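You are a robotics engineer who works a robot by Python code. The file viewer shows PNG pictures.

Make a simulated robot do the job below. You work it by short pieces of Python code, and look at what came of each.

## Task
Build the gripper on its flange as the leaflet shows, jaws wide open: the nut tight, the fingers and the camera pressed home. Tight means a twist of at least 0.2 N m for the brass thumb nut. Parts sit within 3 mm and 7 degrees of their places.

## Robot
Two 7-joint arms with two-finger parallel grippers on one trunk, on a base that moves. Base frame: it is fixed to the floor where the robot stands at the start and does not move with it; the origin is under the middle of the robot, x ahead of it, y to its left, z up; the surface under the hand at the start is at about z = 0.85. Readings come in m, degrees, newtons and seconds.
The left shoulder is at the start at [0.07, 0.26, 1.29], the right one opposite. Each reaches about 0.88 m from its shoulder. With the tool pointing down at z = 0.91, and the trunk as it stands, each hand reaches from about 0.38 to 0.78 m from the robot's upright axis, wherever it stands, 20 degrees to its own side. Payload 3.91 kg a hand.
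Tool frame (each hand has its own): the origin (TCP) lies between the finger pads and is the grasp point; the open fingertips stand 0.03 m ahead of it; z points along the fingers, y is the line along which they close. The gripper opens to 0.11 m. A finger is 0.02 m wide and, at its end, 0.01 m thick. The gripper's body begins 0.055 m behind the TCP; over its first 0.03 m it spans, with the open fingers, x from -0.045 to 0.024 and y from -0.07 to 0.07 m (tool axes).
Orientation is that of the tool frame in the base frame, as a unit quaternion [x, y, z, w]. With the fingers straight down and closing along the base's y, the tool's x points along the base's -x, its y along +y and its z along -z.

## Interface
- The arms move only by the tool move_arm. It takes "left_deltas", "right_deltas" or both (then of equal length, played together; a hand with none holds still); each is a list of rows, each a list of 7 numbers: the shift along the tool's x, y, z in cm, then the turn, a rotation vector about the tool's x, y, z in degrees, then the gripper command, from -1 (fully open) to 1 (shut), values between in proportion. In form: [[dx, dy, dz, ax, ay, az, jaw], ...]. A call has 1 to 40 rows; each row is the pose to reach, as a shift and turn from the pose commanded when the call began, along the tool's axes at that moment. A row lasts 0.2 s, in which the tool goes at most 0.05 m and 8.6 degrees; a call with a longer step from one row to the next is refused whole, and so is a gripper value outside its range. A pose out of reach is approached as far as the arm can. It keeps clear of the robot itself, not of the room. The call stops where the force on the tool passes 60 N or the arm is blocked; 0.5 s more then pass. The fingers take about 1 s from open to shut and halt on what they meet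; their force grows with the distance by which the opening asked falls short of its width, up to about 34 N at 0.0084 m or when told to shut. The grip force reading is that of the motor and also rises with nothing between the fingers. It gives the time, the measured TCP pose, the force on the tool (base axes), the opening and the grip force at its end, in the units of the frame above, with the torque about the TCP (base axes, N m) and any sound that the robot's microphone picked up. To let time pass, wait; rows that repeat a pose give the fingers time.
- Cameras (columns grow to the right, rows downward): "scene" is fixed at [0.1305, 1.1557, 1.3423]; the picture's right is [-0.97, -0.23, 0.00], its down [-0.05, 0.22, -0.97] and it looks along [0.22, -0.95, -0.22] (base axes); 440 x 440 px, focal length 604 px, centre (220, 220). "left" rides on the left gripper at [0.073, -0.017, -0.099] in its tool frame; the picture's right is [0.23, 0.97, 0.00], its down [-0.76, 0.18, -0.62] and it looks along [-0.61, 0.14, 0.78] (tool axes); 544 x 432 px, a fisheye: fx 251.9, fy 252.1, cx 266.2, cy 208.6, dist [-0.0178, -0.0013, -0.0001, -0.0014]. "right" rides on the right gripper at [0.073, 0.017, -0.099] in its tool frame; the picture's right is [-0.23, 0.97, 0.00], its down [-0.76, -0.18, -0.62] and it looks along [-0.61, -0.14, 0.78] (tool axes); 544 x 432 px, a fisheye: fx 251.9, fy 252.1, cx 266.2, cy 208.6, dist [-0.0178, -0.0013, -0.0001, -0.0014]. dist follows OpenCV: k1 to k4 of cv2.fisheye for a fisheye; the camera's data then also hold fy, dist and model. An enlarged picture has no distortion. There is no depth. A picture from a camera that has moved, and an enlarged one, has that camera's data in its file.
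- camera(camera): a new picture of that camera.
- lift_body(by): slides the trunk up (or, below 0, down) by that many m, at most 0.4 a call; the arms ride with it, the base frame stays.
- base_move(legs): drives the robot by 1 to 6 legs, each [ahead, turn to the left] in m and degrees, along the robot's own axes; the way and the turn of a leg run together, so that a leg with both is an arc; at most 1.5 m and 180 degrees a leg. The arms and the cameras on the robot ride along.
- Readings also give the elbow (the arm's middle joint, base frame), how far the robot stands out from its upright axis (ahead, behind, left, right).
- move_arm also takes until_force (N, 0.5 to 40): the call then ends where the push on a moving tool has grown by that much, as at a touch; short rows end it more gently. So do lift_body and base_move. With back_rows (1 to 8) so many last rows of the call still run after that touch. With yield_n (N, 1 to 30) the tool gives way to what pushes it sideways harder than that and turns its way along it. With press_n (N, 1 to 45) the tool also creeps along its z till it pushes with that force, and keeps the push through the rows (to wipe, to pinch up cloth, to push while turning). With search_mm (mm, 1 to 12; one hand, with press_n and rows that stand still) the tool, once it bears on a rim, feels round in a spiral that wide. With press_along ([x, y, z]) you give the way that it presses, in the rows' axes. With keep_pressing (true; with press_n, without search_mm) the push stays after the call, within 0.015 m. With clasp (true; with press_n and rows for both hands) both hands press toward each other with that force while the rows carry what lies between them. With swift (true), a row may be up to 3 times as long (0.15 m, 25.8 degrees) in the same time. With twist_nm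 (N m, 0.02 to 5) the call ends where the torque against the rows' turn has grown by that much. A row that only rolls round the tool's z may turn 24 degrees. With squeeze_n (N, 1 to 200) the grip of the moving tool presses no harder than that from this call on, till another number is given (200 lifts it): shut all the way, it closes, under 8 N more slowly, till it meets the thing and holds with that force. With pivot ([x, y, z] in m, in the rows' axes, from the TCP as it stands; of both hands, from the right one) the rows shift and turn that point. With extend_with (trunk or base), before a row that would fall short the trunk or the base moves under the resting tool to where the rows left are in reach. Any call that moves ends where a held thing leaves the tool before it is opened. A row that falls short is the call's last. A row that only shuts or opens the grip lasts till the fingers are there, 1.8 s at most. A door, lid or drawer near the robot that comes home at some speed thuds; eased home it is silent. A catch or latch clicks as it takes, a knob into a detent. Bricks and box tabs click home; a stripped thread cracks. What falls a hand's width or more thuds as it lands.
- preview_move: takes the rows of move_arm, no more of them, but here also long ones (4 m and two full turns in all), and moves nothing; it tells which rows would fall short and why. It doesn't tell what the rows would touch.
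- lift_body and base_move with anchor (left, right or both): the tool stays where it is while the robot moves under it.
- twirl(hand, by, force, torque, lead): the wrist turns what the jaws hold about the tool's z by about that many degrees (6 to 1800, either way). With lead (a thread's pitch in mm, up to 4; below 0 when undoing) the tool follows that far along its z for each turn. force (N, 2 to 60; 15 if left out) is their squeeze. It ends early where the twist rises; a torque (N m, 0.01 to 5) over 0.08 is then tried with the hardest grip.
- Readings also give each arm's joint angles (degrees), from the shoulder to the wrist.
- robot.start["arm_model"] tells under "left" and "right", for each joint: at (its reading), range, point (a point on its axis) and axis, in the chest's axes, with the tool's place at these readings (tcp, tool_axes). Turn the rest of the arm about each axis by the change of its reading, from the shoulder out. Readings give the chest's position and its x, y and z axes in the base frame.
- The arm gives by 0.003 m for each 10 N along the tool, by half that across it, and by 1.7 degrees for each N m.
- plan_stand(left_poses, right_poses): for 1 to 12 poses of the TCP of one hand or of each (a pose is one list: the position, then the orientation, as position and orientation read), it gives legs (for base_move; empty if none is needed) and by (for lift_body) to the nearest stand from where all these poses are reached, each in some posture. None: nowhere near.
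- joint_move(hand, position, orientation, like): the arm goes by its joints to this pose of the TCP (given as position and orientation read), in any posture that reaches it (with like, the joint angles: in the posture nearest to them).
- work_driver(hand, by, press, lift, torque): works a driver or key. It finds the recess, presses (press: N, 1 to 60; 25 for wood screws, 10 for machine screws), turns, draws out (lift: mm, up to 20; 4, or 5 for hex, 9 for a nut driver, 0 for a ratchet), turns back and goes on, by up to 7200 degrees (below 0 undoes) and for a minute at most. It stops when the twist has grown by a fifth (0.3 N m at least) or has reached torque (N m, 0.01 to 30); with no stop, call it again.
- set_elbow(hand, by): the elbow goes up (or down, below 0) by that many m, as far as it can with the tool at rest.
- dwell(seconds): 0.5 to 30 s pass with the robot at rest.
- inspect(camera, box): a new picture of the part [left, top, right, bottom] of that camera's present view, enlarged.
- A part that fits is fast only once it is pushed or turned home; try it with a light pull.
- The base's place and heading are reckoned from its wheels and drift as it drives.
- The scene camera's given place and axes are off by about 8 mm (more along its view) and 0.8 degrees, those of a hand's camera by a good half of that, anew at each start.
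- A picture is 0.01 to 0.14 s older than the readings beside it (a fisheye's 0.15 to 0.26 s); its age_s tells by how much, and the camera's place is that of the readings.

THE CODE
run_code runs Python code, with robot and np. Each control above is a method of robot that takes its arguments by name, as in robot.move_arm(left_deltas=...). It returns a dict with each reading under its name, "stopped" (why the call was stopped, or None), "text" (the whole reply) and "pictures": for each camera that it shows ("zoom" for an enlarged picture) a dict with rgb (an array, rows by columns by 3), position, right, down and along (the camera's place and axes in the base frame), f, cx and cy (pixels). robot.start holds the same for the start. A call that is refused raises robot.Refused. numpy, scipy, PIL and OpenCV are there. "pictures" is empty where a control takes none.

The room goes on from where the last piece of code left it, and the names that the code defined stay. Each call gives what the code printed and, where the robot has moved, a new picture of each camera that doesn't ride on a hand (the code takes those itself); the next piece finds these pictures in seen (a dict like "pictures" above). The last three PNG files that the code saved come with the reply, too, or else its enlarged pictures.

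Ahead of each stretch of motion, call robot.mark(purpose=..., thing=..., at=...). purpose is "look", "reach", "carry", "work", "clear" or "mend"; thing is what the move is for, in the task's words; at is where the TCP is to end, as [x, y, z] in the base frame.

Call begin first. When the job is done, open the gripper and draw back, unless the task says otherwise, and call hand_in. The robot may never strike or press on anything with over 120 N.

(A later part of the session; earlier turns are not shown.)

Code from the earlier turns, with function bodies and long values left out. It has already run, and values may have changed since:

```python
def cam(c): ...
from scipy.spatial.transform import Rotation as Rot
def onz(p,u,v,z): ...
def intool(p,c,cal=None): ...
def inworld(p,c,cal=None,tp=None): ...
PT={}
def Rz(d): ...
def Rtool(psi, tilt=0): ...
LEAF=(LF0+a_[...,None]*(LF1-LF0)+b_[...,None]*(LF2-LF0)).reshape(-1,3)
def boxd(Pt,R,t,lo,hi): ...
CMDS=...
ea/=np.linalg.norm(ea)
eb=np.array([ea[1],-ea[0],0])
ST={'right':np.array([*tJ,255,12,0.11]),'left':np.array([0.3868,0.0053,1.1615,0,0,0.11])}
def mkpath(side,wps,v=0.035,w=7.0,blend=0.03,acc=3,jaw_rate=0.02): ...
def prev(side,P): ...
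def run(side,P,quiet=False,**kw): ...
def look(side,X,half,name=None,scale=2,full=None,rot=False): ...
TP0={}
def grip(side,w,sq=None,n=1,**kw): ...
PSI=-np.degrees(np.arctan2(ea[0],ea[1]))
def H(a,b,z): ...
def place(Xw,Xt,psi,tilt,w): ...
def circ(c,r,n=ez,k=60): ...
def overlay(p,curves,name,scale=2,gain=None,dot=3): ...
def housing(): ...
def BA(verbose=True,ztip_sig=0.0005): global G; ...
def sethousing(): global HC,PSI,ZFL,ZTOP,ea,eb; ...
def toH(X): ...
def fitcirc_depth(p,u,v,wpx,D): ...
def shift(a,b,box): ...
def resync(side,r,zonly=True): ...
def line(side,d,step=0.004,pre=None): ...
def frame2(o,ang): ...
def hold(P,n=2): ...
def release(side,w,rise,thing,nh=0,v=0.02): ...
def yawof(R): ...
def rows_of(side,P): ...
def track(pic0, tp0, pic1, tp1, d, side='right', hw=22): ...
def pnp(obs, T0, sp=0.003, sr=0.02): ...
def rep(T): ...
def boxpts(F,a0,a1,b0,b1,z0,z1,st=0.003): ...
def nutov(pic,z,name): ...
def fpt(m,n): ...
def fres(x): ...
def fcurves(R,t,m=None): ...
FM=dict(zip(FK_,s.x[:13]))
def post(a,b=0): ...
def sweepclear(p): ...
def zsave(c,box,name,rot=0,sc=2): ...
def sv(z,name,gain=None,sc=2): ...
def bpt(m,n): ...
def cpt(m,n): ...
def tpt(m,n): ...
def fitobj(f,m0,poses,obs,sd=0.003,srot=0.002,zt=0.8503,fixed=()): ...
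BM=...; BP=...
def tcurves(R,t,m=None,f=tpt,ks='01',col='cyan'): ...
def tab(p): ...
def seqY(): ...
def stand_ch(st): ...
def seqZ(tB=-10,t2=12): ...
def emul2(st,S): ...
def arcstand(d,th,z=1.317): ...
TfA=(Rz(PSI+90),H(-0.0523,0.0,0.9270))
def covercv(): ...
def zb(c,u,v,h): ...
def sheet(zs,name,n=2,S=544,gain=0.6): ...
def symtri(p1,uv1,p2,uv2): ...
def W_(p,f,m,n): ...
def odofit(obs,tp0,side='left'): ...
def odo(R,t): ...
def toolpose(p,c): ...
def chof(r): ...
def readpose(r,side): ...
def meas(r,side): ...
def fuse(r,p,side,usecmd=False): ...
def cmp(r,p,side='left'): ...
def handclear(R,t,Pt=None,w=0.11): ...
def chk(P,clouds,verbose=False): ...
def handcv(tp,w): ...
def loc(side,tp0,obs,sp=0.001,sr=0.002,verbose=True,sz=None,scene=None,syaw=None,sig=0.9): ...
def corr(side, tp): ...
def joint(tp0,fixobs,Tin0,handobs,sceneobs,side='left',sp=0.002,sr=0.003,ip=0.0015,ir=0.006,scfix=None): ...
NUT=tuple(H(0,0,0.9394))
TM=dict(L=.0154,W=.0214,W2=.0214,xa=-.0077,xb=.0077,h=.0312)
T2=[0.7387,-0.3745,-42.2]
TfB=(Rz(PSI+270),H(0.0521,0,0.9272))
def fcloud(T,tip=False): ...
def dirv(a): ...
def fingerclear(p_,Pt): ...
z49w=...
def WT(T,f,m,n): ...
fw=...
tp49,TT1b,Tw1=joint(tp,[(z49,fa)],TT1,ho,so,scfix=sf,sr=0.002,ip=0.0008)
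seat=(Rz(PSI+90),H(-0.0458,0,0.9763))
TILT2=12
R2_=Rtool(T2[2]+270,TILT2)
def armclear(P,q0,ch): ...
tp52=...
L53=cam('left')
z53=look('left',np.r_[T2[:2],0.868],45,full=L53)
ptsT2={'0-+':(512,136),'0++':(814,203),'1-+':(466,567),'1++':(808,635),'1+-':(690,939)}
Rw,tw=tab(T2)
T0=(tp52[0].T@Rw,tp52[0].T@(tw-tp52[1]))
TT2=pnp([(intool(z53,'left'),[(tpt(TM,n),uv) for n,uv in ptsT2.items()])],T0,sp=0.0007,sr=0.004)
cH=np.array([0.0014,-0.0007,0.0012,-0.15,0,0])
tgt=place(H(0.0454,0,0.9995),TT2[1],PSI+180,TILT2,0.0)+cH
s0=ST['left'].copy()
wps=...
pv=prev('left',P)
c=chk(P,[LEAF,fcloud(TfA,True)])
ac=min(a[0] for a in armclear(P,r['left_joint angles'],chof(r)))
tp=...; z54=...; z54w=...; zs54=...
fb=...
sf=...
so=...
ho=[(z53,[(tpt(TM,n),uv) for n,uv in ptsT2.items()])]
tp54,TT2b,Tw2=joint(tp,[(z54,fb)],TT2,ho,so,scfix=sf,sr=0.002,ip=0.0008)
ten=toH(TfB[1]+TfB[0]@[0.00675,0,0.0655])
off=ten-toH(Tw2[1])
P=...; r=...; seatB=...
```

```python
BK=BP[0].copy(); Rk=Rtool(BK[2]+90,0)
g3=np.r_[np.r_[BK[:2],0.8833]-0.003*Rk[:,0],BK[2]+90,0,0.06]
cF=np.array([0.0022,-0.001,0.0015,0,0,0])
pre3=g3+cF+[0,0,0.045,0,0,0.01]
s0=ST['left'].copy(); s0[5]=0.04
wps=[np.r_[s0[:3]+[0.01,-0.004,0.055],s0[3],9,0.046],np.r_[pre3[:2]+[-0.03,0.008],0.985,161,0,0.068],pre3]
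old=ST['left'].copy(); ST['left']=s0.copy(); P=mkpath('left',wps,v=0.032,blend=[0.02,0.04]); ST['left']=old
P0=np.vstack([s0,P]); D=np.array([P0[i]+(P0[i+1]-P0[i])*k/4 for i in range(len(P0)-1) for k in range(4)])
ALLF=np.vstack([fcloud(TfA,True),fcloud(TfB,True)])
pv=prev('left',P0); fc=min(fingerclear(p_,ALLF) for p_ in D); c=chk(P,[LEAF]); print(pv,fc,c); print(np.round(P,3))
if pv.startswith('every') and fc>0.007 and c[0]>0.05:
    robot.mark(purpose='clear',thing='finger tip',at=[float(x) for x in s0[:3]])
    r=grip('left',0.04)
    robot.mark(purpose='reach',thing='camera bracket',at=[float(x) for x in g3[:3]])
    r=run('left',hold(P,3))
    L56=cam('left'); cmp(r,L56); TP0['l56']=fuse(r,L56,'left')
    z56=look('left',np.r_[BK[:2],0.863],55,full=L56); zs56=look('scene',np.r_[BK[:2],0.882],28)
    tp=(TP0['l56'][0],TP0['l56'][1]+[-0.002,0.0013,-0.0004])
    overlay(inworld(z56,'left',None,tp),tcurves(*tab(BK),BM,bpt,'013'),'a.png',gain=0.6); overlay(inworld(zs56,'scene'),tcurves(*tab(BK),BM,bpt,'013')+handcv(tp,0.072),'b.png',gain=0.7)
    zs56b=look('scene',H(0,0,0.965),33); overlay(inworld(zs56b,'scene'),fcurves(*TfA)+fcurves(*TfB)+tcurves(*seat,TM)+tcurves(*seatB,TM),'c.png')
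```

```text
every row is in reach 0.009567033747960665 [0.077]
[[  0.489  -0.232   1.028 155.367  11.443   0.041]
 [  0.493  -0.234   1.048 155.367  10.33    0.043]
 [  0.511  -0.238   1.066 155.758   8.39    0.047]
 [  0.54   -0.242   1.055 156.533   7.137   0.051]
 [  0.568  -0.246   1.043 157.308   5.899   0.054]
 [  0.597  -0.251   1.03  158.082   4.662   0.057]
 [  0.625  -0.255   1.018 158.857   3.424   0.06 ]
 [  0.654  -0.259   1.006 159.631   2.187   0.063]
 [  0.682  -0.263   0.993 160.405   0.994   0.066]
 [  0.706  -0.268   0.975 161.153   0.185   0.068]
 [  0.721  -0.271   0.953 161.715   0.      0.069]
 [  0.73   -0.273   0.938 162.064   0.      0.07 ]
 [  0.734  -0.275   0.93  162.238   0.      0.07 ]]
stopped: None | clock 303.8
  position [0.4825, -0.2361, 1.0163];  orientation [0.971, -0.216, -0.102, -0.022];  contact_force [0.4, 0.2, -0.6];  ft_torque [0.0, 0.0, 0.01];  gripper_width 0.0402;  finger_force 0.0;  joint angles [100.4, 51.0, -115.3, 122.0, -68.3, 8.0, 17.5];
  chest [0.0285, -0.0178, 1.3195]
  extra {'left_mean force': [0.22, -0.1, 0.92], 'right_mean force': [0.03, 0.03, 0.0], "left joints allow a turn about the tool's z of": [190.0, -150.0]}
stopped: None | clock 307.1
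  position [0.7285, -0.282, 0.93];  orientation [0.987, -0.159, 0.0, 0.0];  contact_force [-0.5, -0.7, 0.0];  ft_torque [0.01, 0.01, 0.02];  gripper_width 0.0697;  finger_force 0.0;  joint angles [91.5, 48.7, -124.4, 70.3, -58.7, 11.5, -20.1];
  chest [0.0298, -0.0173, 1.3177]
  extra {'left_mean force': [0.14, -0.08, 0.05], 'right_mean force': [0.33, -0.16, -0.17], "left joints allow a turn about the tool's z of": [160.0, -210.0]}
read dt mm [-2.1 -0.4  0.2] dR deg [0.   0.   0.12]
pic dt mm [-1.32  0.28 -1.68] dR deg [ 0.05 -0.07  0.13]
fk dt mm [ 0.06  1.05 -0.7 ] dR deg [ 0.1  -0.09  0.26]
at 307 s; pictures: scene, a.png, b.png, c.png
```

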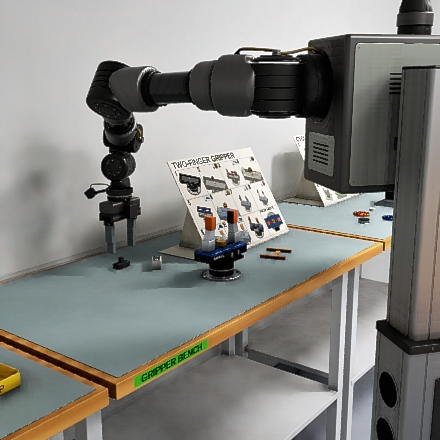

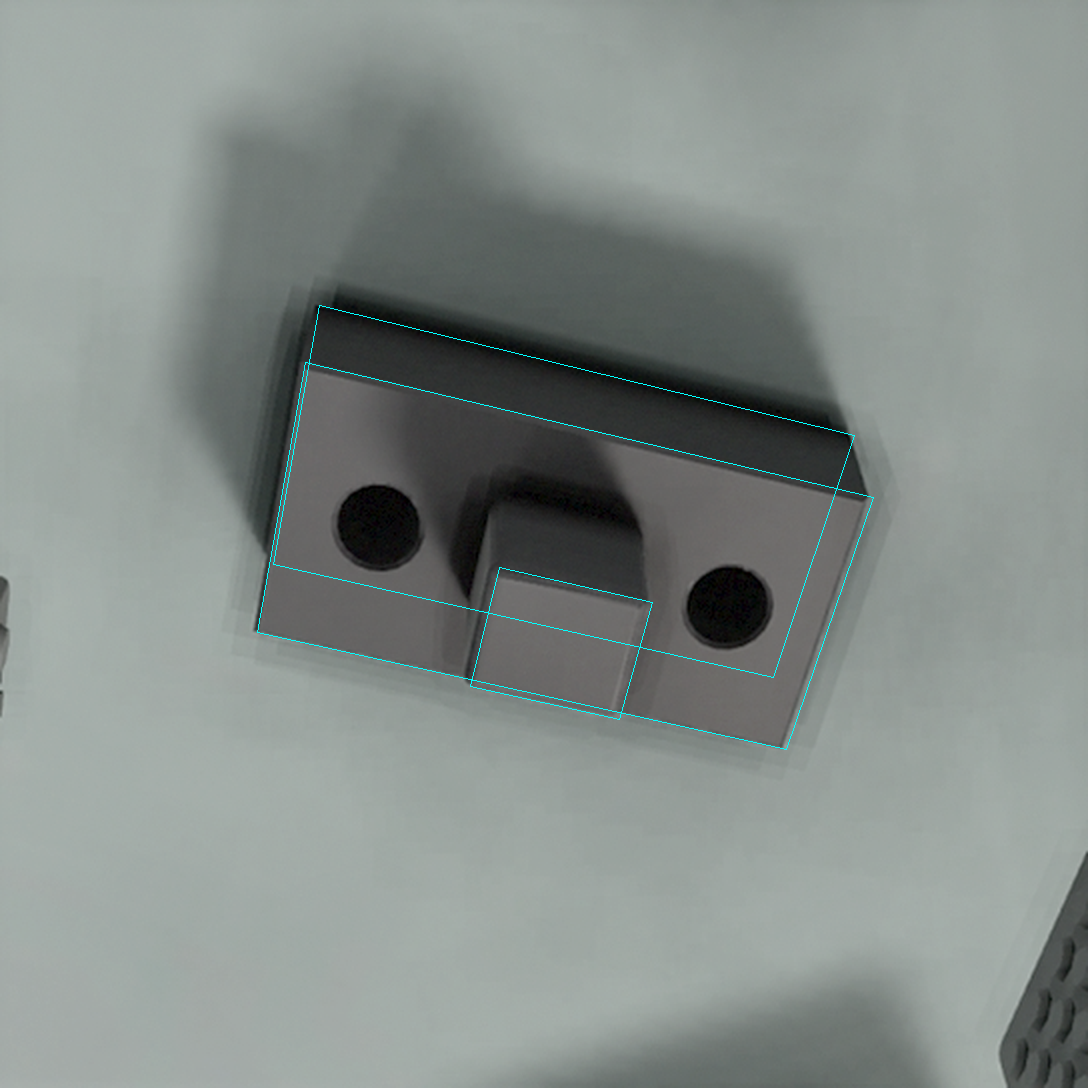

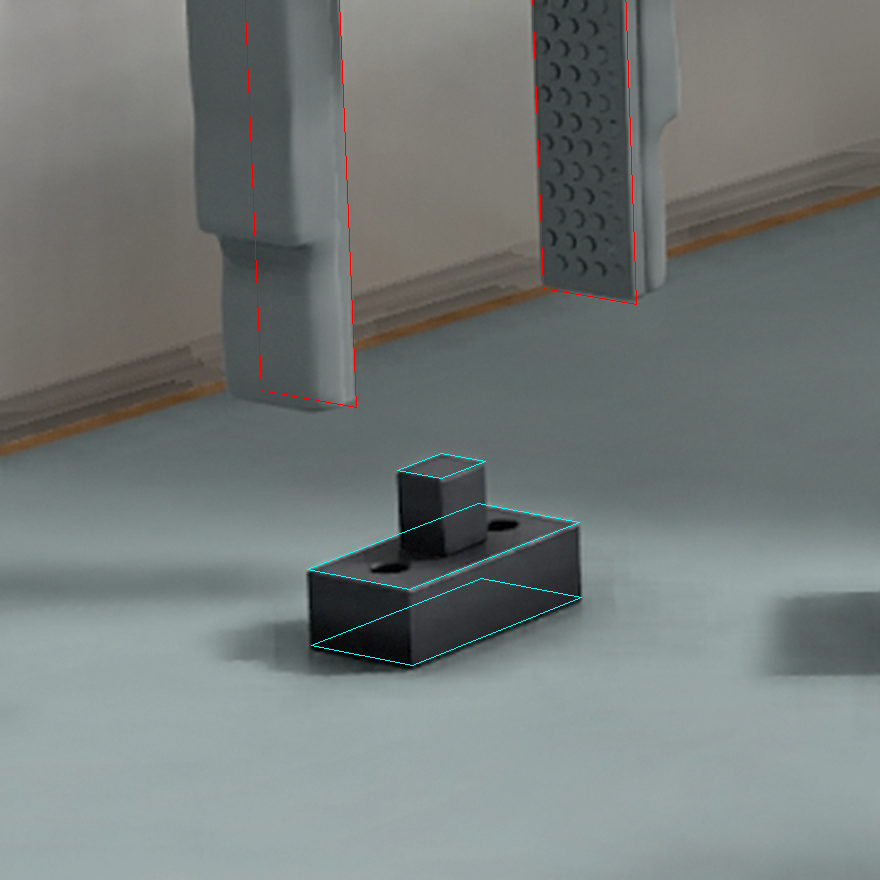

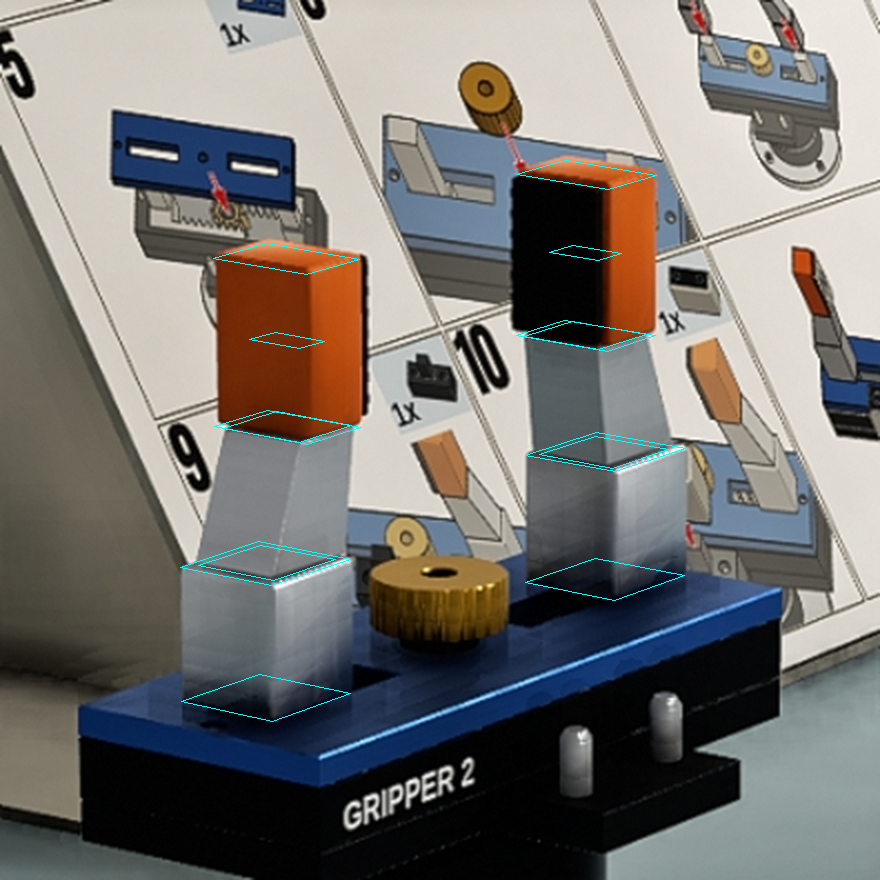

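```python
ptsK={'0+-':(318,306),'0--':(849,435),'1+-':(304,365),'1--':(869,499),'1++':(254,631),'1-+':(785,749),'h+':(378,527),'h-':(728,607),'3+-':(497,569),'3--':(651,604),'3++':(466,683),'3-+':(619,718)}
tp56=loc('left',tp,[(z56,{W_(BK,bpt,BM,n):uv for n,uv in ptsK.items()})],sp=0.003,sr=0.002,sz=0.0006,syaw=0.02,sig=1.2)
c3=corr('left',tp56); print(c3)
g=g3+c3; g[2]=g3[2]+0.0008
mid=g.copy(); mid[2]+=0.025; mid[5]=0.064
P=mkpath('left',[mid,g],v=0.016,blend=0.012,acc=2)
r=run('left',hold(P,2))
L57=cam('left'); cmp(r,L57); TP0['l57']=fuse(r,L57,'left')
z57=look('left',np.r_[BK[:2],0.863],75,full=L57); zs57=look('scene',np.r_[BK[:2],0.87],20)
tp57=(Rz(-c3[3])@CMDS['left']['R'],CMDS['left']['t']-c3[:3])
overlay(inworld(z57,'left',None,tp57),tcurves(*tab(BK),BM,bpt,'013'),'a.png',gain=0.6); sv(zs57,'b.png',0.7)
```

```text
loc corr [ 0.17 -0.19  0.39 -0.6   0.15  0.4 ] res [-0.3  0.3  0.7  0.4 -0.3 -0.8  0.3 -0.3  0.7  0.5 -0.7 -0.   0.1 -0.4  1.1 -0.1 -0.3 -0.5 -0.5 -0.5  0.6  1.3 -1.3  0.4]
[ 0.0027 -0.0016  0.0007 -0.1931  0.      0.    ]
stopped: None | clock 308.6
  position [0.7294, -0.2825, 0.8835];  orientation [0.987, -0.163, 0.001, 0.0];  contact_force [0.0, -0.1, 0.4];  ft_torque [0.0, -0.02, -0.02];  gripper_width 0.0607;  finger_force 0.2;  joint angles [85.0, 46.2, -124.1, 64.7, -53.9, 11.8, -21.8];
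  chest [0.03, -0.0173, 1.3177]
  extra {'left_mean force': [-0.09, 0.14, 0.06], 'right_mean force': [-0.25, 0.17, 0.06], "left joints allow a turn about the tool's z of": [160.0, -220.0]}
read dt mm [-1.65 -0.29 -0.6 ] dR deg [-0.02 -0.11 -0.14]
pic dt mm [-1.24 -1.6  -1.42] dR deg [ 0.04 -0.1  -0.09]
fk dt mm [ 0.26  0.99 -1.71] dR deg [ 0.08 -0.09 -0.16]
at 309 s; pictures: scene, a.png, b.png
```

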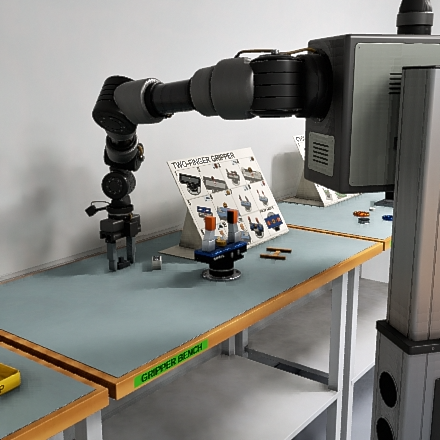

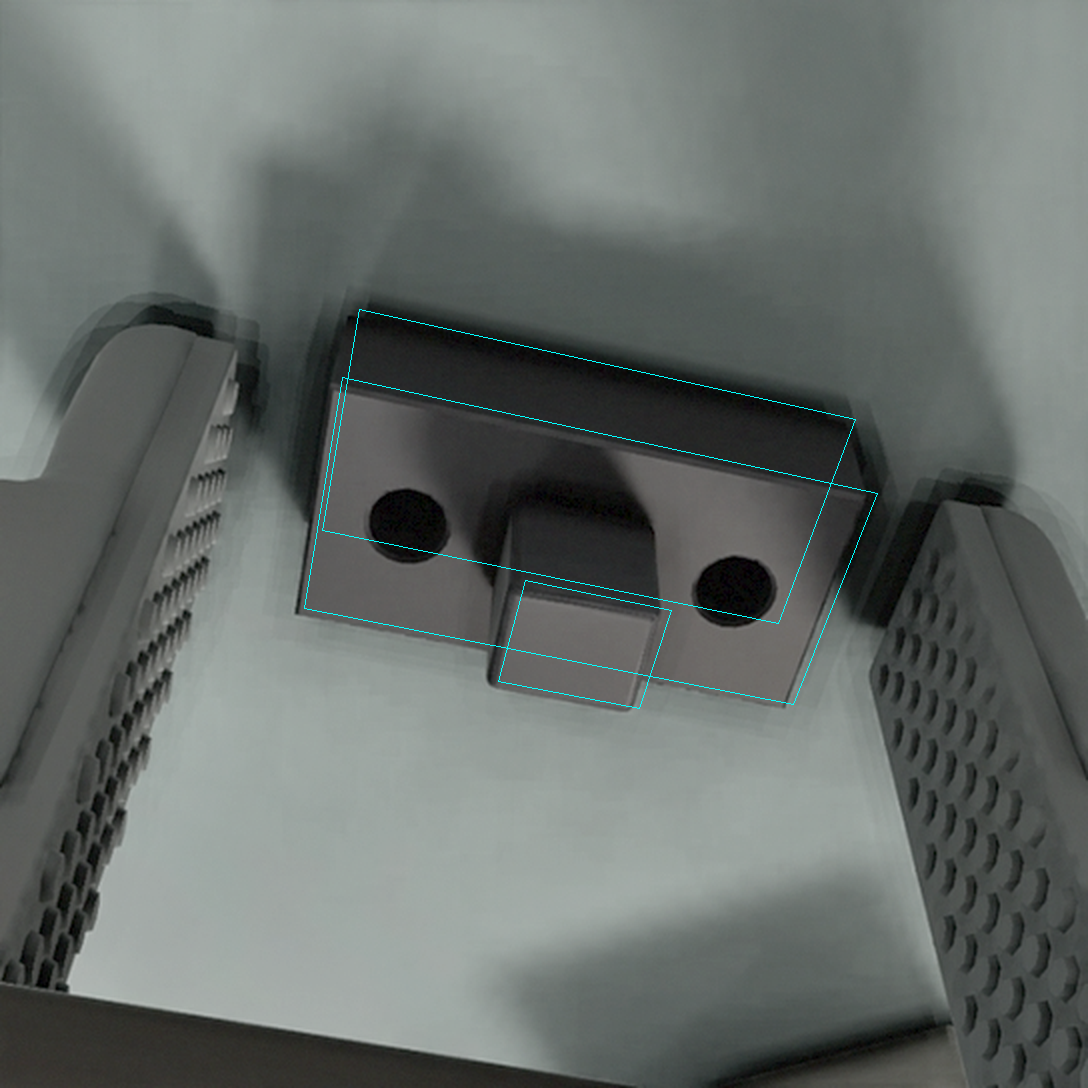

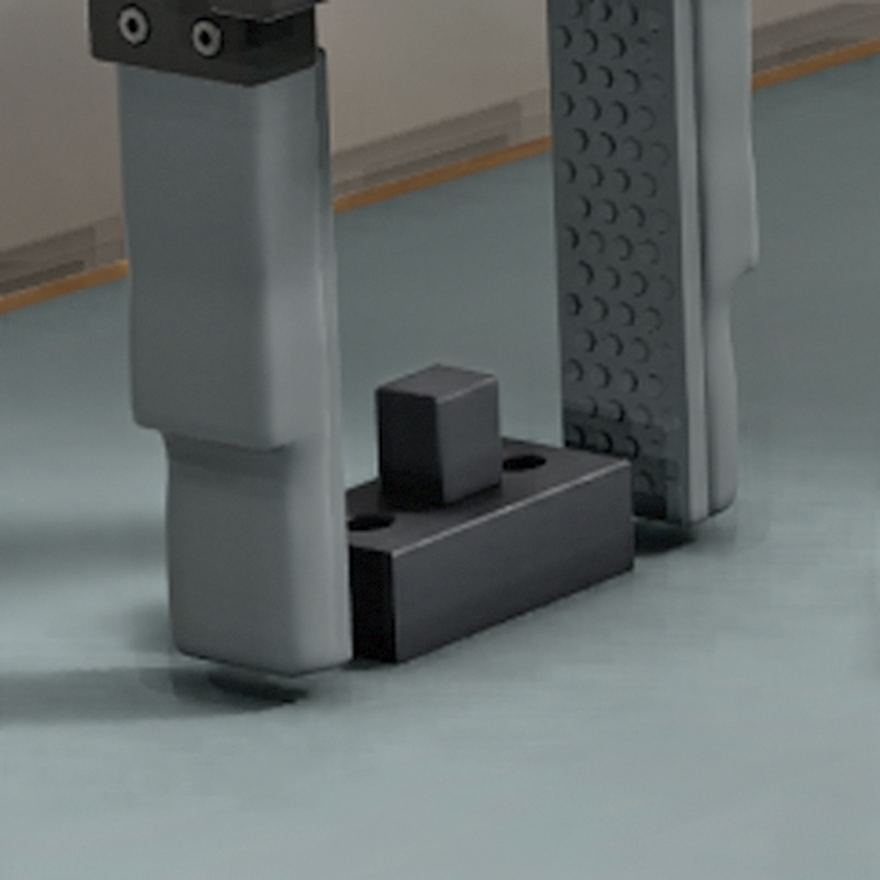

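```python
r=grip('left',0.0)
L58=cam('left'); TP0['l58']=fuse(r,L58,'left')
z58=look('left',np.r_[BK[:2],0.863],58,full=L58); sv(z58,'a.png',0.5)
```

```text
stopped: None | clock 309.9
  position [0.7296, -0.2829, 0.8833];  orientation [0.987, -0.163, 0.001, 0.0];  contact_force [0.8, -0.1, -0.2];  ft_torque [0.0, -0.01, 0.02];  gripper_width 0.0429;  finger_force 34.0;  joint angles [85.0, 46.1, -124.1, 64.5, -53.9, 11.9, -21.8];
  chest [0.0299, -0.0173, 1.3177]
  extra {'left_mean force': [-0.17, 0.11, -0.07], 'right_mean force': [-0.04, 0.06, 0.11], "left joints allow a turn about the tool's z of": [160.0, -220.0]}
at 310 s; pictures: scene, a.png
```

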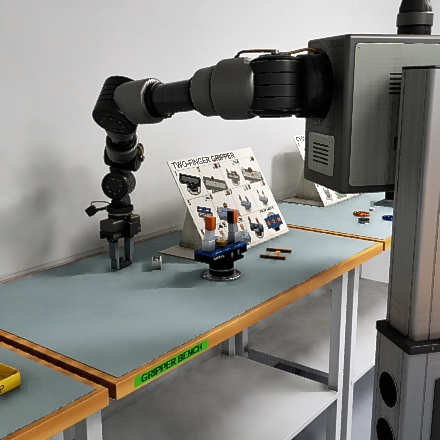

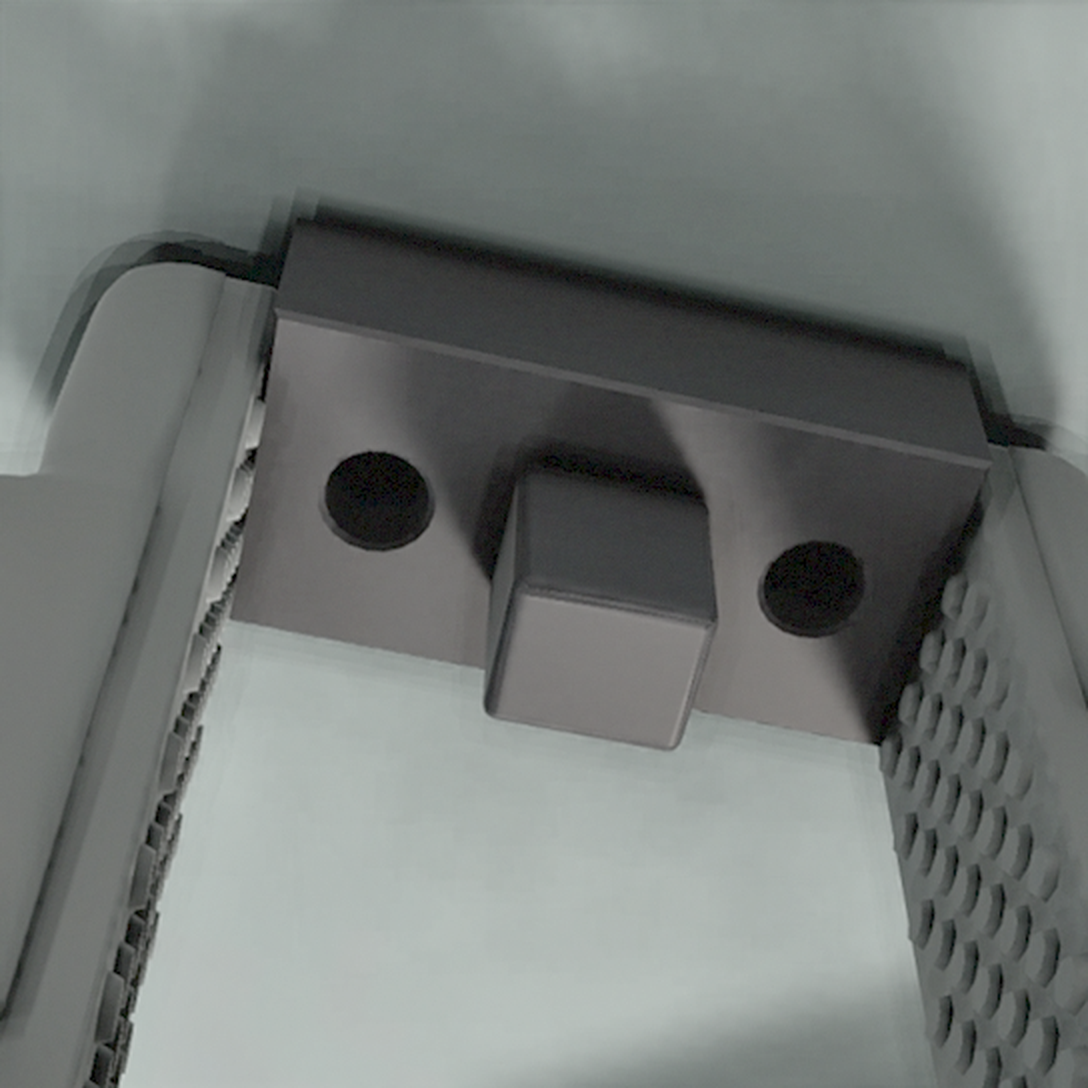

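```python
ptsK2={'0+-':(297,221),'0--':(967,367),'1+-':(276,314),'1--':(991,464),'h+':(377,500),'h-':(812,589),'3+-':(514,585),'3--':(718,621),'3++':(482,715),'3-+':(676,752)}
Rw,tw=tab(BK); T0=(tp57[0].T@Rw,tp57[0].T@(tw-tp57[1])); print(T0[1])
TK=pnp([(intool(z58,'left'),[(bpt(BM,n),uv) for n,uv in ptsK2.items()])],T0,sp=0.0007,sr=0.004)
print(np.round(TK[1]*1000,2), np.round(np.degrees(Rot.from_matrix(TK[0]@T0[0].T).as_rotvec()),2))
cH=np.array([0.0013,-0.001,0.0012,-0.15,0,0])
tgt=place(H(0,-0.0425,0.9275),TK[1],PSI+180,0,0.0)+cH; print(tgt)
s0=ST['left'].copy()
wps=[np.r_[s0[:3]+[-0.008,0,0.065],162,0,0],np.r_[H(0.004,0.06,1.068),157,0,0],np.r_[H(0,-0.054,1.068),tgt[3:]],np.r_[tgt[:2]-0.003*eb[:2],0.99,tgt[3:]],tgt]
P=mkpath('left',wps,v=0.03,w=8,blend=[0.04,0.04,0.022,0.012]); pv=prev('left',P); print(len(P),pv)
def partclear(p_,Tin,lo,hi,Pt): 
    R=Rtool(p_[3],p_[4]); return boxd(Pt,R@Tin[0],p_[:3]+R@Tin[1],lo,hi)
for p_ in P:
    ft=p_[:3]+Rtool(p_[3],p_[4])@TK[1]; q=p_.copy(); q[5]=0.044
    print(np.round(toH(ft)*1000),round(p_[3]),np.round([handclear(Rtool(q[3]),q[:3],LEAF,0.044),handclear(Rtool(q[3]),q[:3],ALLF,0.044),partclear(p_,TK,[-.022,-.011,0],[.022,.011,.027],ALLF)],3))
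```

```text
[ 0.003  -0.      0.0331]
pnp res [ 1.1 -0.3 -2.5 -0.7 -0.6 -1.3 -0.1  0.3 -1.2 -0.4  2.  -0.   2.6 -1.1 -1.6  0.7  1.6  1.6 -1.6  1.1] sd [0.12 0.06 0.22 2.51 3.11 2.28]
[ 2.51 -0.03 32.84] [-0.21 -0.04 -0.29]
[  0.4238  -0.2503   0.9615 155.523    0.       0.    ]
19 every row is in reach
[105. 251. 861.] 162 [0.095 0.194 0.241]
[104. 249. 881.] 162 [0.09  0.193 0.235]
[ 99. 240. 910.] 162 [0.084 0.183 0.222]
[ 89. 221. 931.] 161 [0.076 0.164 0.201]
[ 77. 198. 947.] 161 [0.066 0.142 0.177]
[ 64. 175. 962.] 160 [0.056 0.122 0.153]
[ 52. 152. 977.] 159 [0.049 0.107 0.129]
[ 40. 129. 992.] 159 [0.059 0.098 0.106]
[  27.  105. 1007.] 158 [0.071 0.079 0.082]
[  15.   82. 1022.] 158 [0.081 0.057 0.06 ]
[   6.   54. 1032.] 157 [0.097 0.039 0.04 ]
[   3.   24. 1035.] 157 [0.119 0.03  0.029]
[   2.   -6. 1035.] 156 [0.143 0.03  0.029]
[   1.  -36. 1035.] 156 [0.166 0.033 0.032]
[  -0.  -49. 1011.] 156 [0.165 0.029 0.03 ]
[ -0. -46. 981.] 156 [0.147 0.026 0.027]
[ -0. -44. 955.] 156 [0.133 0.023 0.025]
[ -0. -42. 937.] 156 [0.123 0.018 0.026]
[ -0. -41. 929.] 156 [0.118 0.01  0.027]
at 310 s; pictures: scene
```

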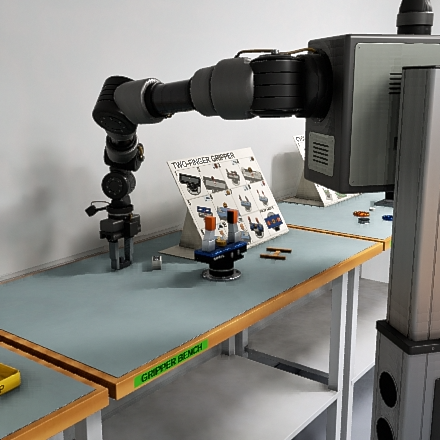

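```python
wps=[np.r_[s0[:3]+[-0.008,0.006,0.065],162,0,0],np.r_[H(0.03,0.075,1.068),157,0,0],np.r_[H(0,-0.054,1.068),tgt[3:]],np.r_[tgt[:2]-0.003*eb[:2],0.99,tgt[3:]],tgt]
P=mkpath('left',wps,v=0.03,w=8,blend=[0.04,0.04,0.022,0.012]); pv=prev('left',P); Q=P.copy(); Q[:,5]=0.044; c=chk(Q,[LEAF,ALLF]); c2_=chk(Q[:-3],[ALLF]); print(pv,c,c2_)
if pv.startswith('every') and c[0]>0.05 and c2_[0]>0.02:
    robot.mark(purpose='carry',thing='camera bracket',at=[float(x) for x in tgt[:3]-[0,0,0.0195]])
    r=run('left',hold(P,3))
    L59=cam('left'); cmp(r,L59); TP0['l59']=fuse(r,L59,'left')
    z59=look('left',H(0,-0.025,0.935),85,full=L59); zs59=look('scene',H(0,-0.042,0.93),20); zs59w=look('scene',H(0,-0.03,0.975),40)
    tp=(TP0['l59'][0],TP0['l59'][1]+[-0.0007,0.002,0.0]); Tf=(tp[0]@TK[0],tp[1]+tp[0]@TK[1])
    fx=[(np.array(NUT)[None],'red')]+[(PT[n][None],'yellow') for n in ['cpR','cpL']]+covercv()
    overlay(inworld(z59,'left',None,tp),tcurves(*Tf,BM,bpt,'013')+fx,'a.png',gain=0.6)
    overlay(inworld(zs59,'scene'),tcurves(*Tf,BM,bpt,'013')+fx,'b.png',gain=0.55); sv(zs59w,'c.png',0.7)
```

```text
every row is in reach [0.062 0.01 ] [0.026]
stopped: None | clock 314.4
  position [0.4209, -0.2542, 0.9607];  orientation [0.976, -0.216, 0.001, 0.0];  contact_force [-0.1, -0.1, -0.2];  ft_torque [-0.03, 0.01, -0.02];  gripper_width 0.0429;  finger_force 33.9;  joint angles [93.6, 35.7, -118.1, 128.8, -67.5, -13.6, 38.2];
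  chest [0.0279, -0.0175, 1.3141]
  extra {'left_mean force': [0.32, -0.2, -0.22], 'right_mean force': [0.46, 0.08, 0.08], "left joints allow a turn about the tool's z of": [210.0, -130.0]}
read dt mm [ 0.13 -0.41 -0.84] dR deg [-0.02 -0.11  0.18]
pic dt mm [ 0.32 -0.71 -0.7 ] dR deg [-0.01 -0.04  0.23]
fk dt mm [-1.49  0.2  -0.86] dR deg [ 0.   -0.08  0.15]
at 314 s; pictures: scene, a.png, b.png, c.png
```

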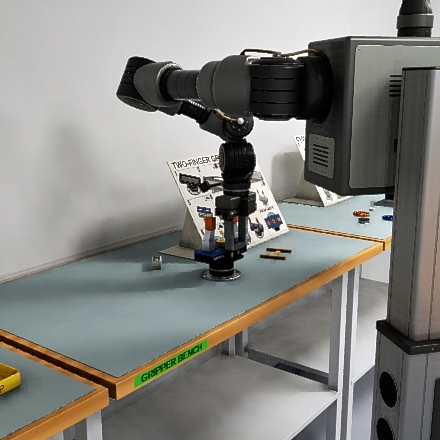

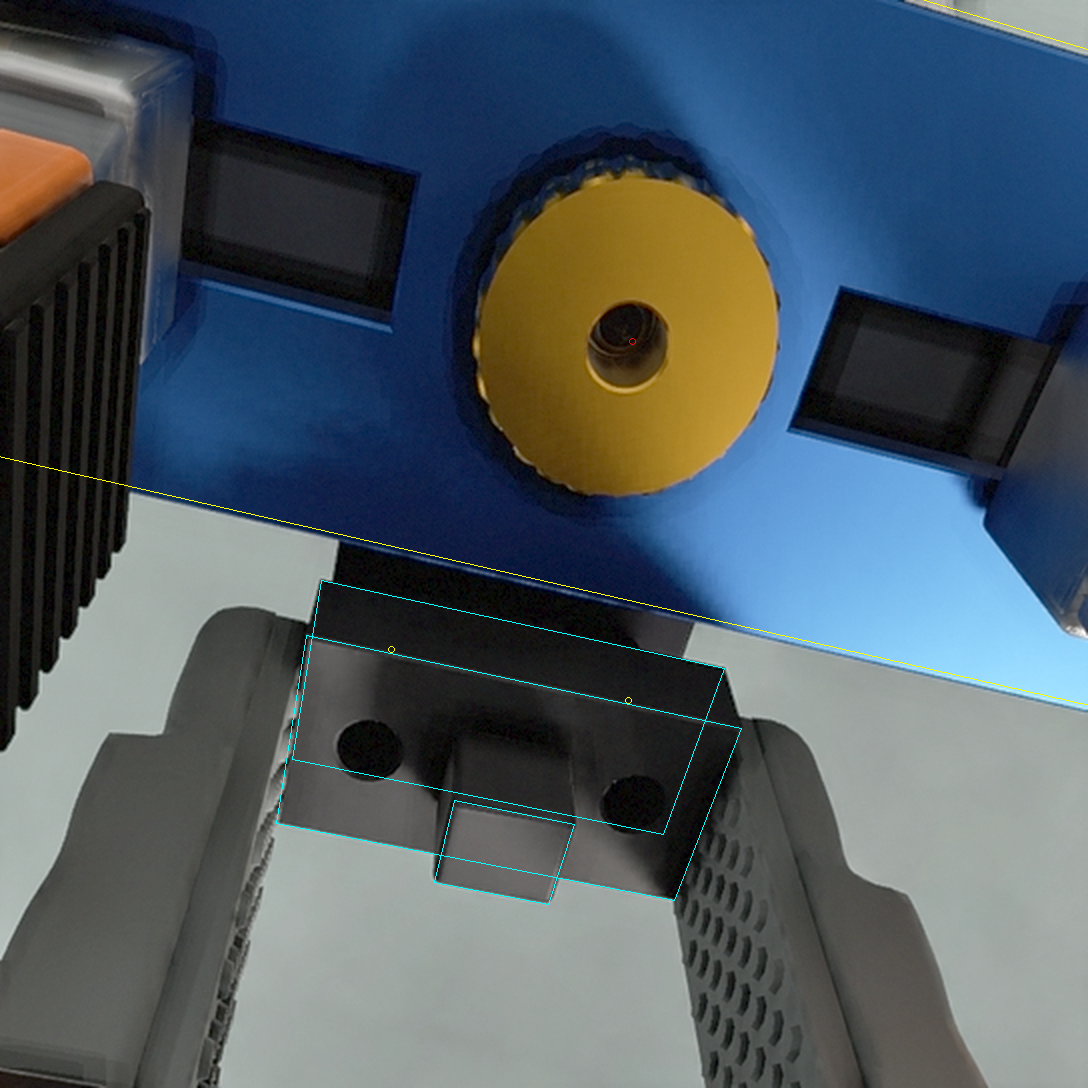

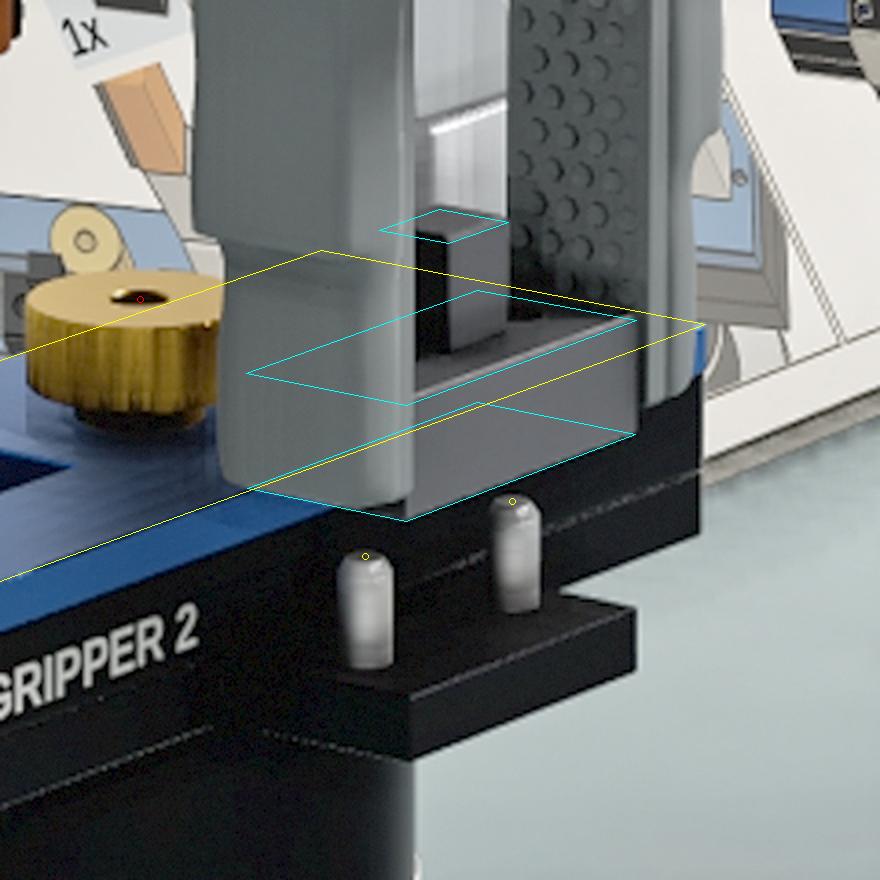

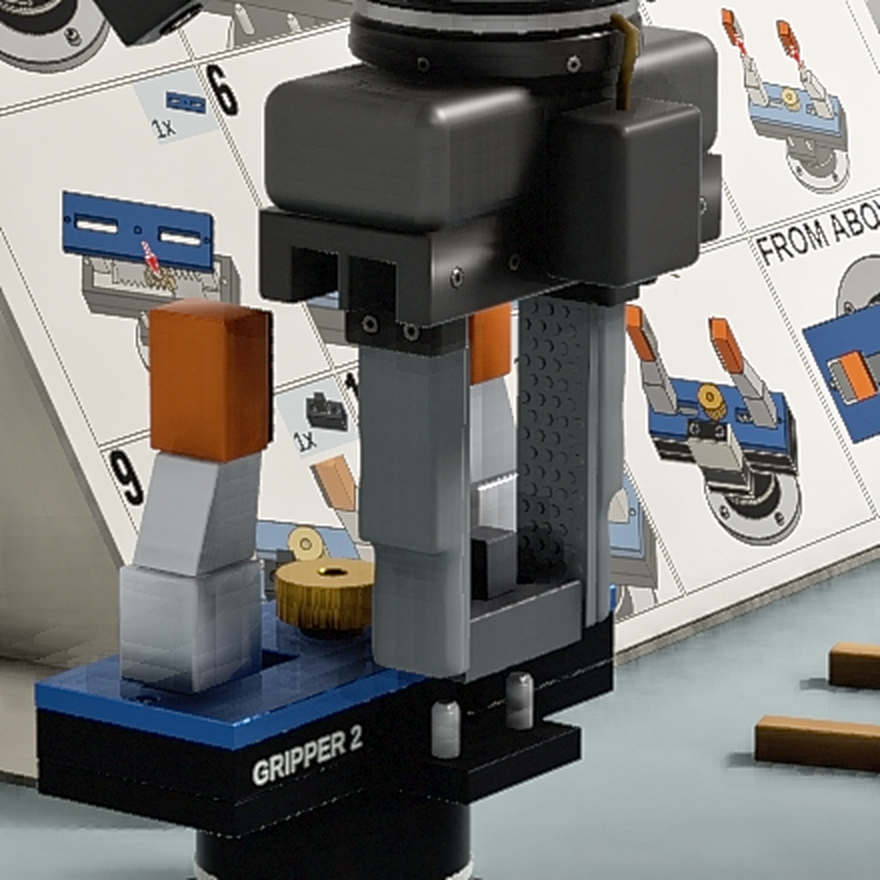

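```python
tpa=loc('left',tp49,[(z49w,fw)],sp=0.002,sr=0.003)
fw2={tuple(H(.0718,.0278,.9255)):(135,343),tuple(H(-.0718,.0278,.9255)):(988,573),tuple(H(.0718,-.0278,.9255)):(86,669),NUT:(522,665),'cpL':(362,778),'cpR':(491,807),'pinL':(137,526)}
tpb=loc('left',tp54,[(z54w,fw2)],sp=0.002,sr=0.003)
pa=inworld(z49w,'left',None,tpa); pb=inworld(z54w,'left',None,tpb)
for n,ua,ub in[('sLb',(388,525),(417,559)),('sLf',(385,604),(393,631)),('sRb',(627,583),(635,616)),('sRf',(618,659),(601,684))]:
    A=onz(pa,ua[0]/2,ua[1]/2,0.9255);B=onz(pb,ub[0]/2,ub[1]/2,0.9255); PT[n]=(A+B)/2; print(n,np.round(toH(A)*1000,2),np.round(toH(B)*1000,2))
f59={'sLb':(419,172),'sLf':(391,331),'sRb':(840,287),'sRf':(788,431),NUT:(627,346)}
so=[(zs59,[(bpt(BM,n),uv) for n,uv in {'0++':(407,522),'0-+':(638,432),'1-+':(638,316),'3++':(449,240),'3-+':(510,219)}.items()])]
ho=[(z58,[(bpt(BM,n),uv) for n,uv in ptsK2.items()])]
tp59,TKb,TwK=joint(tp,[(z59,f59)],TK,ho,so,scfix={'cpL':(366,555),'cpR':(515,500),NUT:(139,297)},sr=0.002,ip=0.0008)
print(toH((PT['cpL']+PT['cpR'])/2)*1000)
overlay(inworld(z59,'left',None,tp59),tcurves(*TwK,BM,bpt,'013')+fx+[(PT[n][None],'red') for n in['sLb','sLf','sRb','sRf']],'a.png',gain=0.6)
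```

```text
loc corr [-0.32 -0.66  0.76 -1.51  0.48 -1.44] res [ 0.5  0.3  0.6  0.4  0.7  0.3 -1.  -0.1 -0.7 -0.2 -0.2 -0.8]
loc corr [ 0.06 -0.15  0.09  1.22  1.65  0.02] res [ 0.2 -1.2 -0.8 -0.7 -0.  -0.1 -0.2  0.2  0.3  0.9  0.5  0.8  0.2  0.6]
sLb [ 19.68   6.34 925.5 ] [ 20.03   6.68 925.5 ]
sLf [ 19.64  -6.6  925.5 ] [ 19.7   -6.67 925.5 ]
sRb [-19.71   6.04 925.5 ] [-19.83   6.39 925.5 ]
sRf [-20.2   -6.98 925.5 ] [-20.13  -7.09 925.5 ]
corr [ 0.25 -0.56  0.23 -1.01  0.29 -0.76 -0.16  0.09  0.24 -2.94 -0.05 -1.04  0.34 -0.48]
res [-0.7  0.1  0.6 -1.6 -0.5  0.6  1.6  0.6 -1.1 -0.4  1.2  0.1 -1.4 -0.1 -0.1 -0.6 -0.2  0.4 -0.5 -0.2  1.2  0.1  1.5 -0.7 -1.2  0.4  0.9  0.8 -1.1  0.6  0.6 -1.3 -0.8
 -0.6 -0.6  0.8  0.2  0.8 -0.6  0.4  0.1  0.1 -1.   0.3  1.2  0.7]
part at [  0.21 -42.54 927.87] yaw-PSI 90.34 lean a,b deg [ 0.42 -0.04]
[ -0.0729 -41.8737 919.729 ]
at 314 s; pictures: a.png
```

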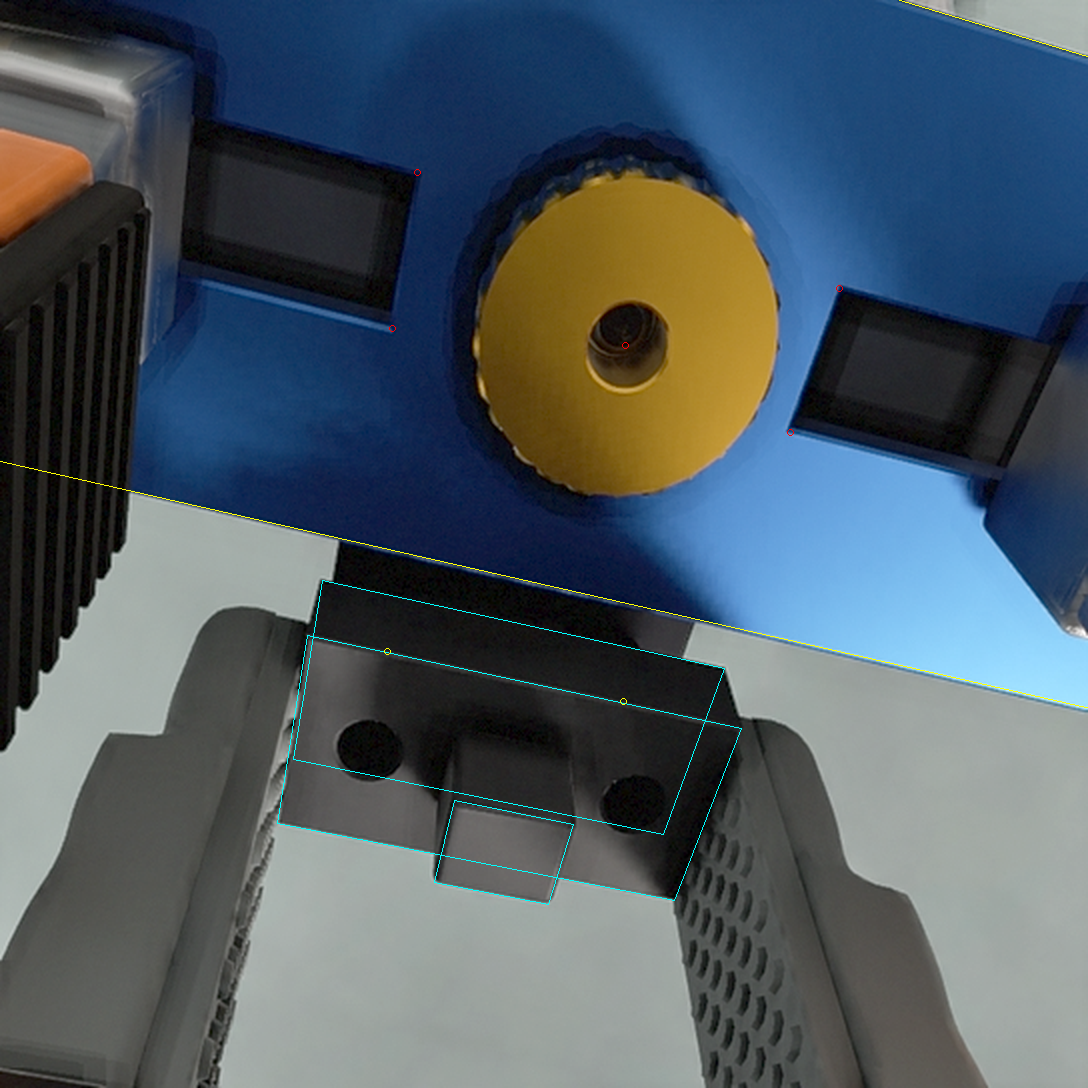

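```python
d=-0.00028*ea+0.00065*eb
zm0=meas(r,'left')[2]; zf0=TwK[1][2]
P=line('left',[0,0,-0.0245],0.003,pre=[d[0],d[1],-0.001,-0.3])
r=run('left',P,until_force=10)
t=resync('left',r) if r['stopped'] else meas(r,'left')
print('foot z',zf0+t[2]-zm0, r.get('heard'))
L60=cam('left'); z60=look('left',H(0,-0.03,0.925),85,full=L60); sv(z60,'a.png',0.55)
zs60=look('scene',H(0,-0.042,0.92),20); sv(zs60,'b.png',0.5); zs60w=look('scene',H(0,-0.03,0.965),40); sv(zs60w,'c.png',0.7)
```

```text
STOPPED stopped in row 10 (left hand): the force on the tool changed by as much as was asked; the commanded pose now lies on the row's line, as far along as the tool got
stopped: stopped in row 10 (left hand): the force on the tool changed by as much as was asked; the commanded pose now lies on the row's line, as far along as the tool got | clock 317.1
  position [0.4195, -0.255, 0.941];  orientation [0.975, -0.22, 0.001, -0.001];  contact_force [-0.3, -0.2, -0.4];  ft_torque [0.03, 0.0, 0.03];  gripper_width 0.0429;  finger_force 34.1;  joint angles [90.6, 35.5, -118.5, 126.4, -66.5, -15.9, 35.6];
  chest [0.0279, -0.017, 1.314]
  extra {"left joints allow a turn about the tool's z of": [200.0, -130.0], 'stopped in row 10 (left hand)': "the force on the tool changed by as much as was asked; the commanded pose now lies on the row's line, as far along as the tool got"}
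foot z 0.9078178834368882 None
at 317 s; pictures: scene, a.png, b.png, c.png
```

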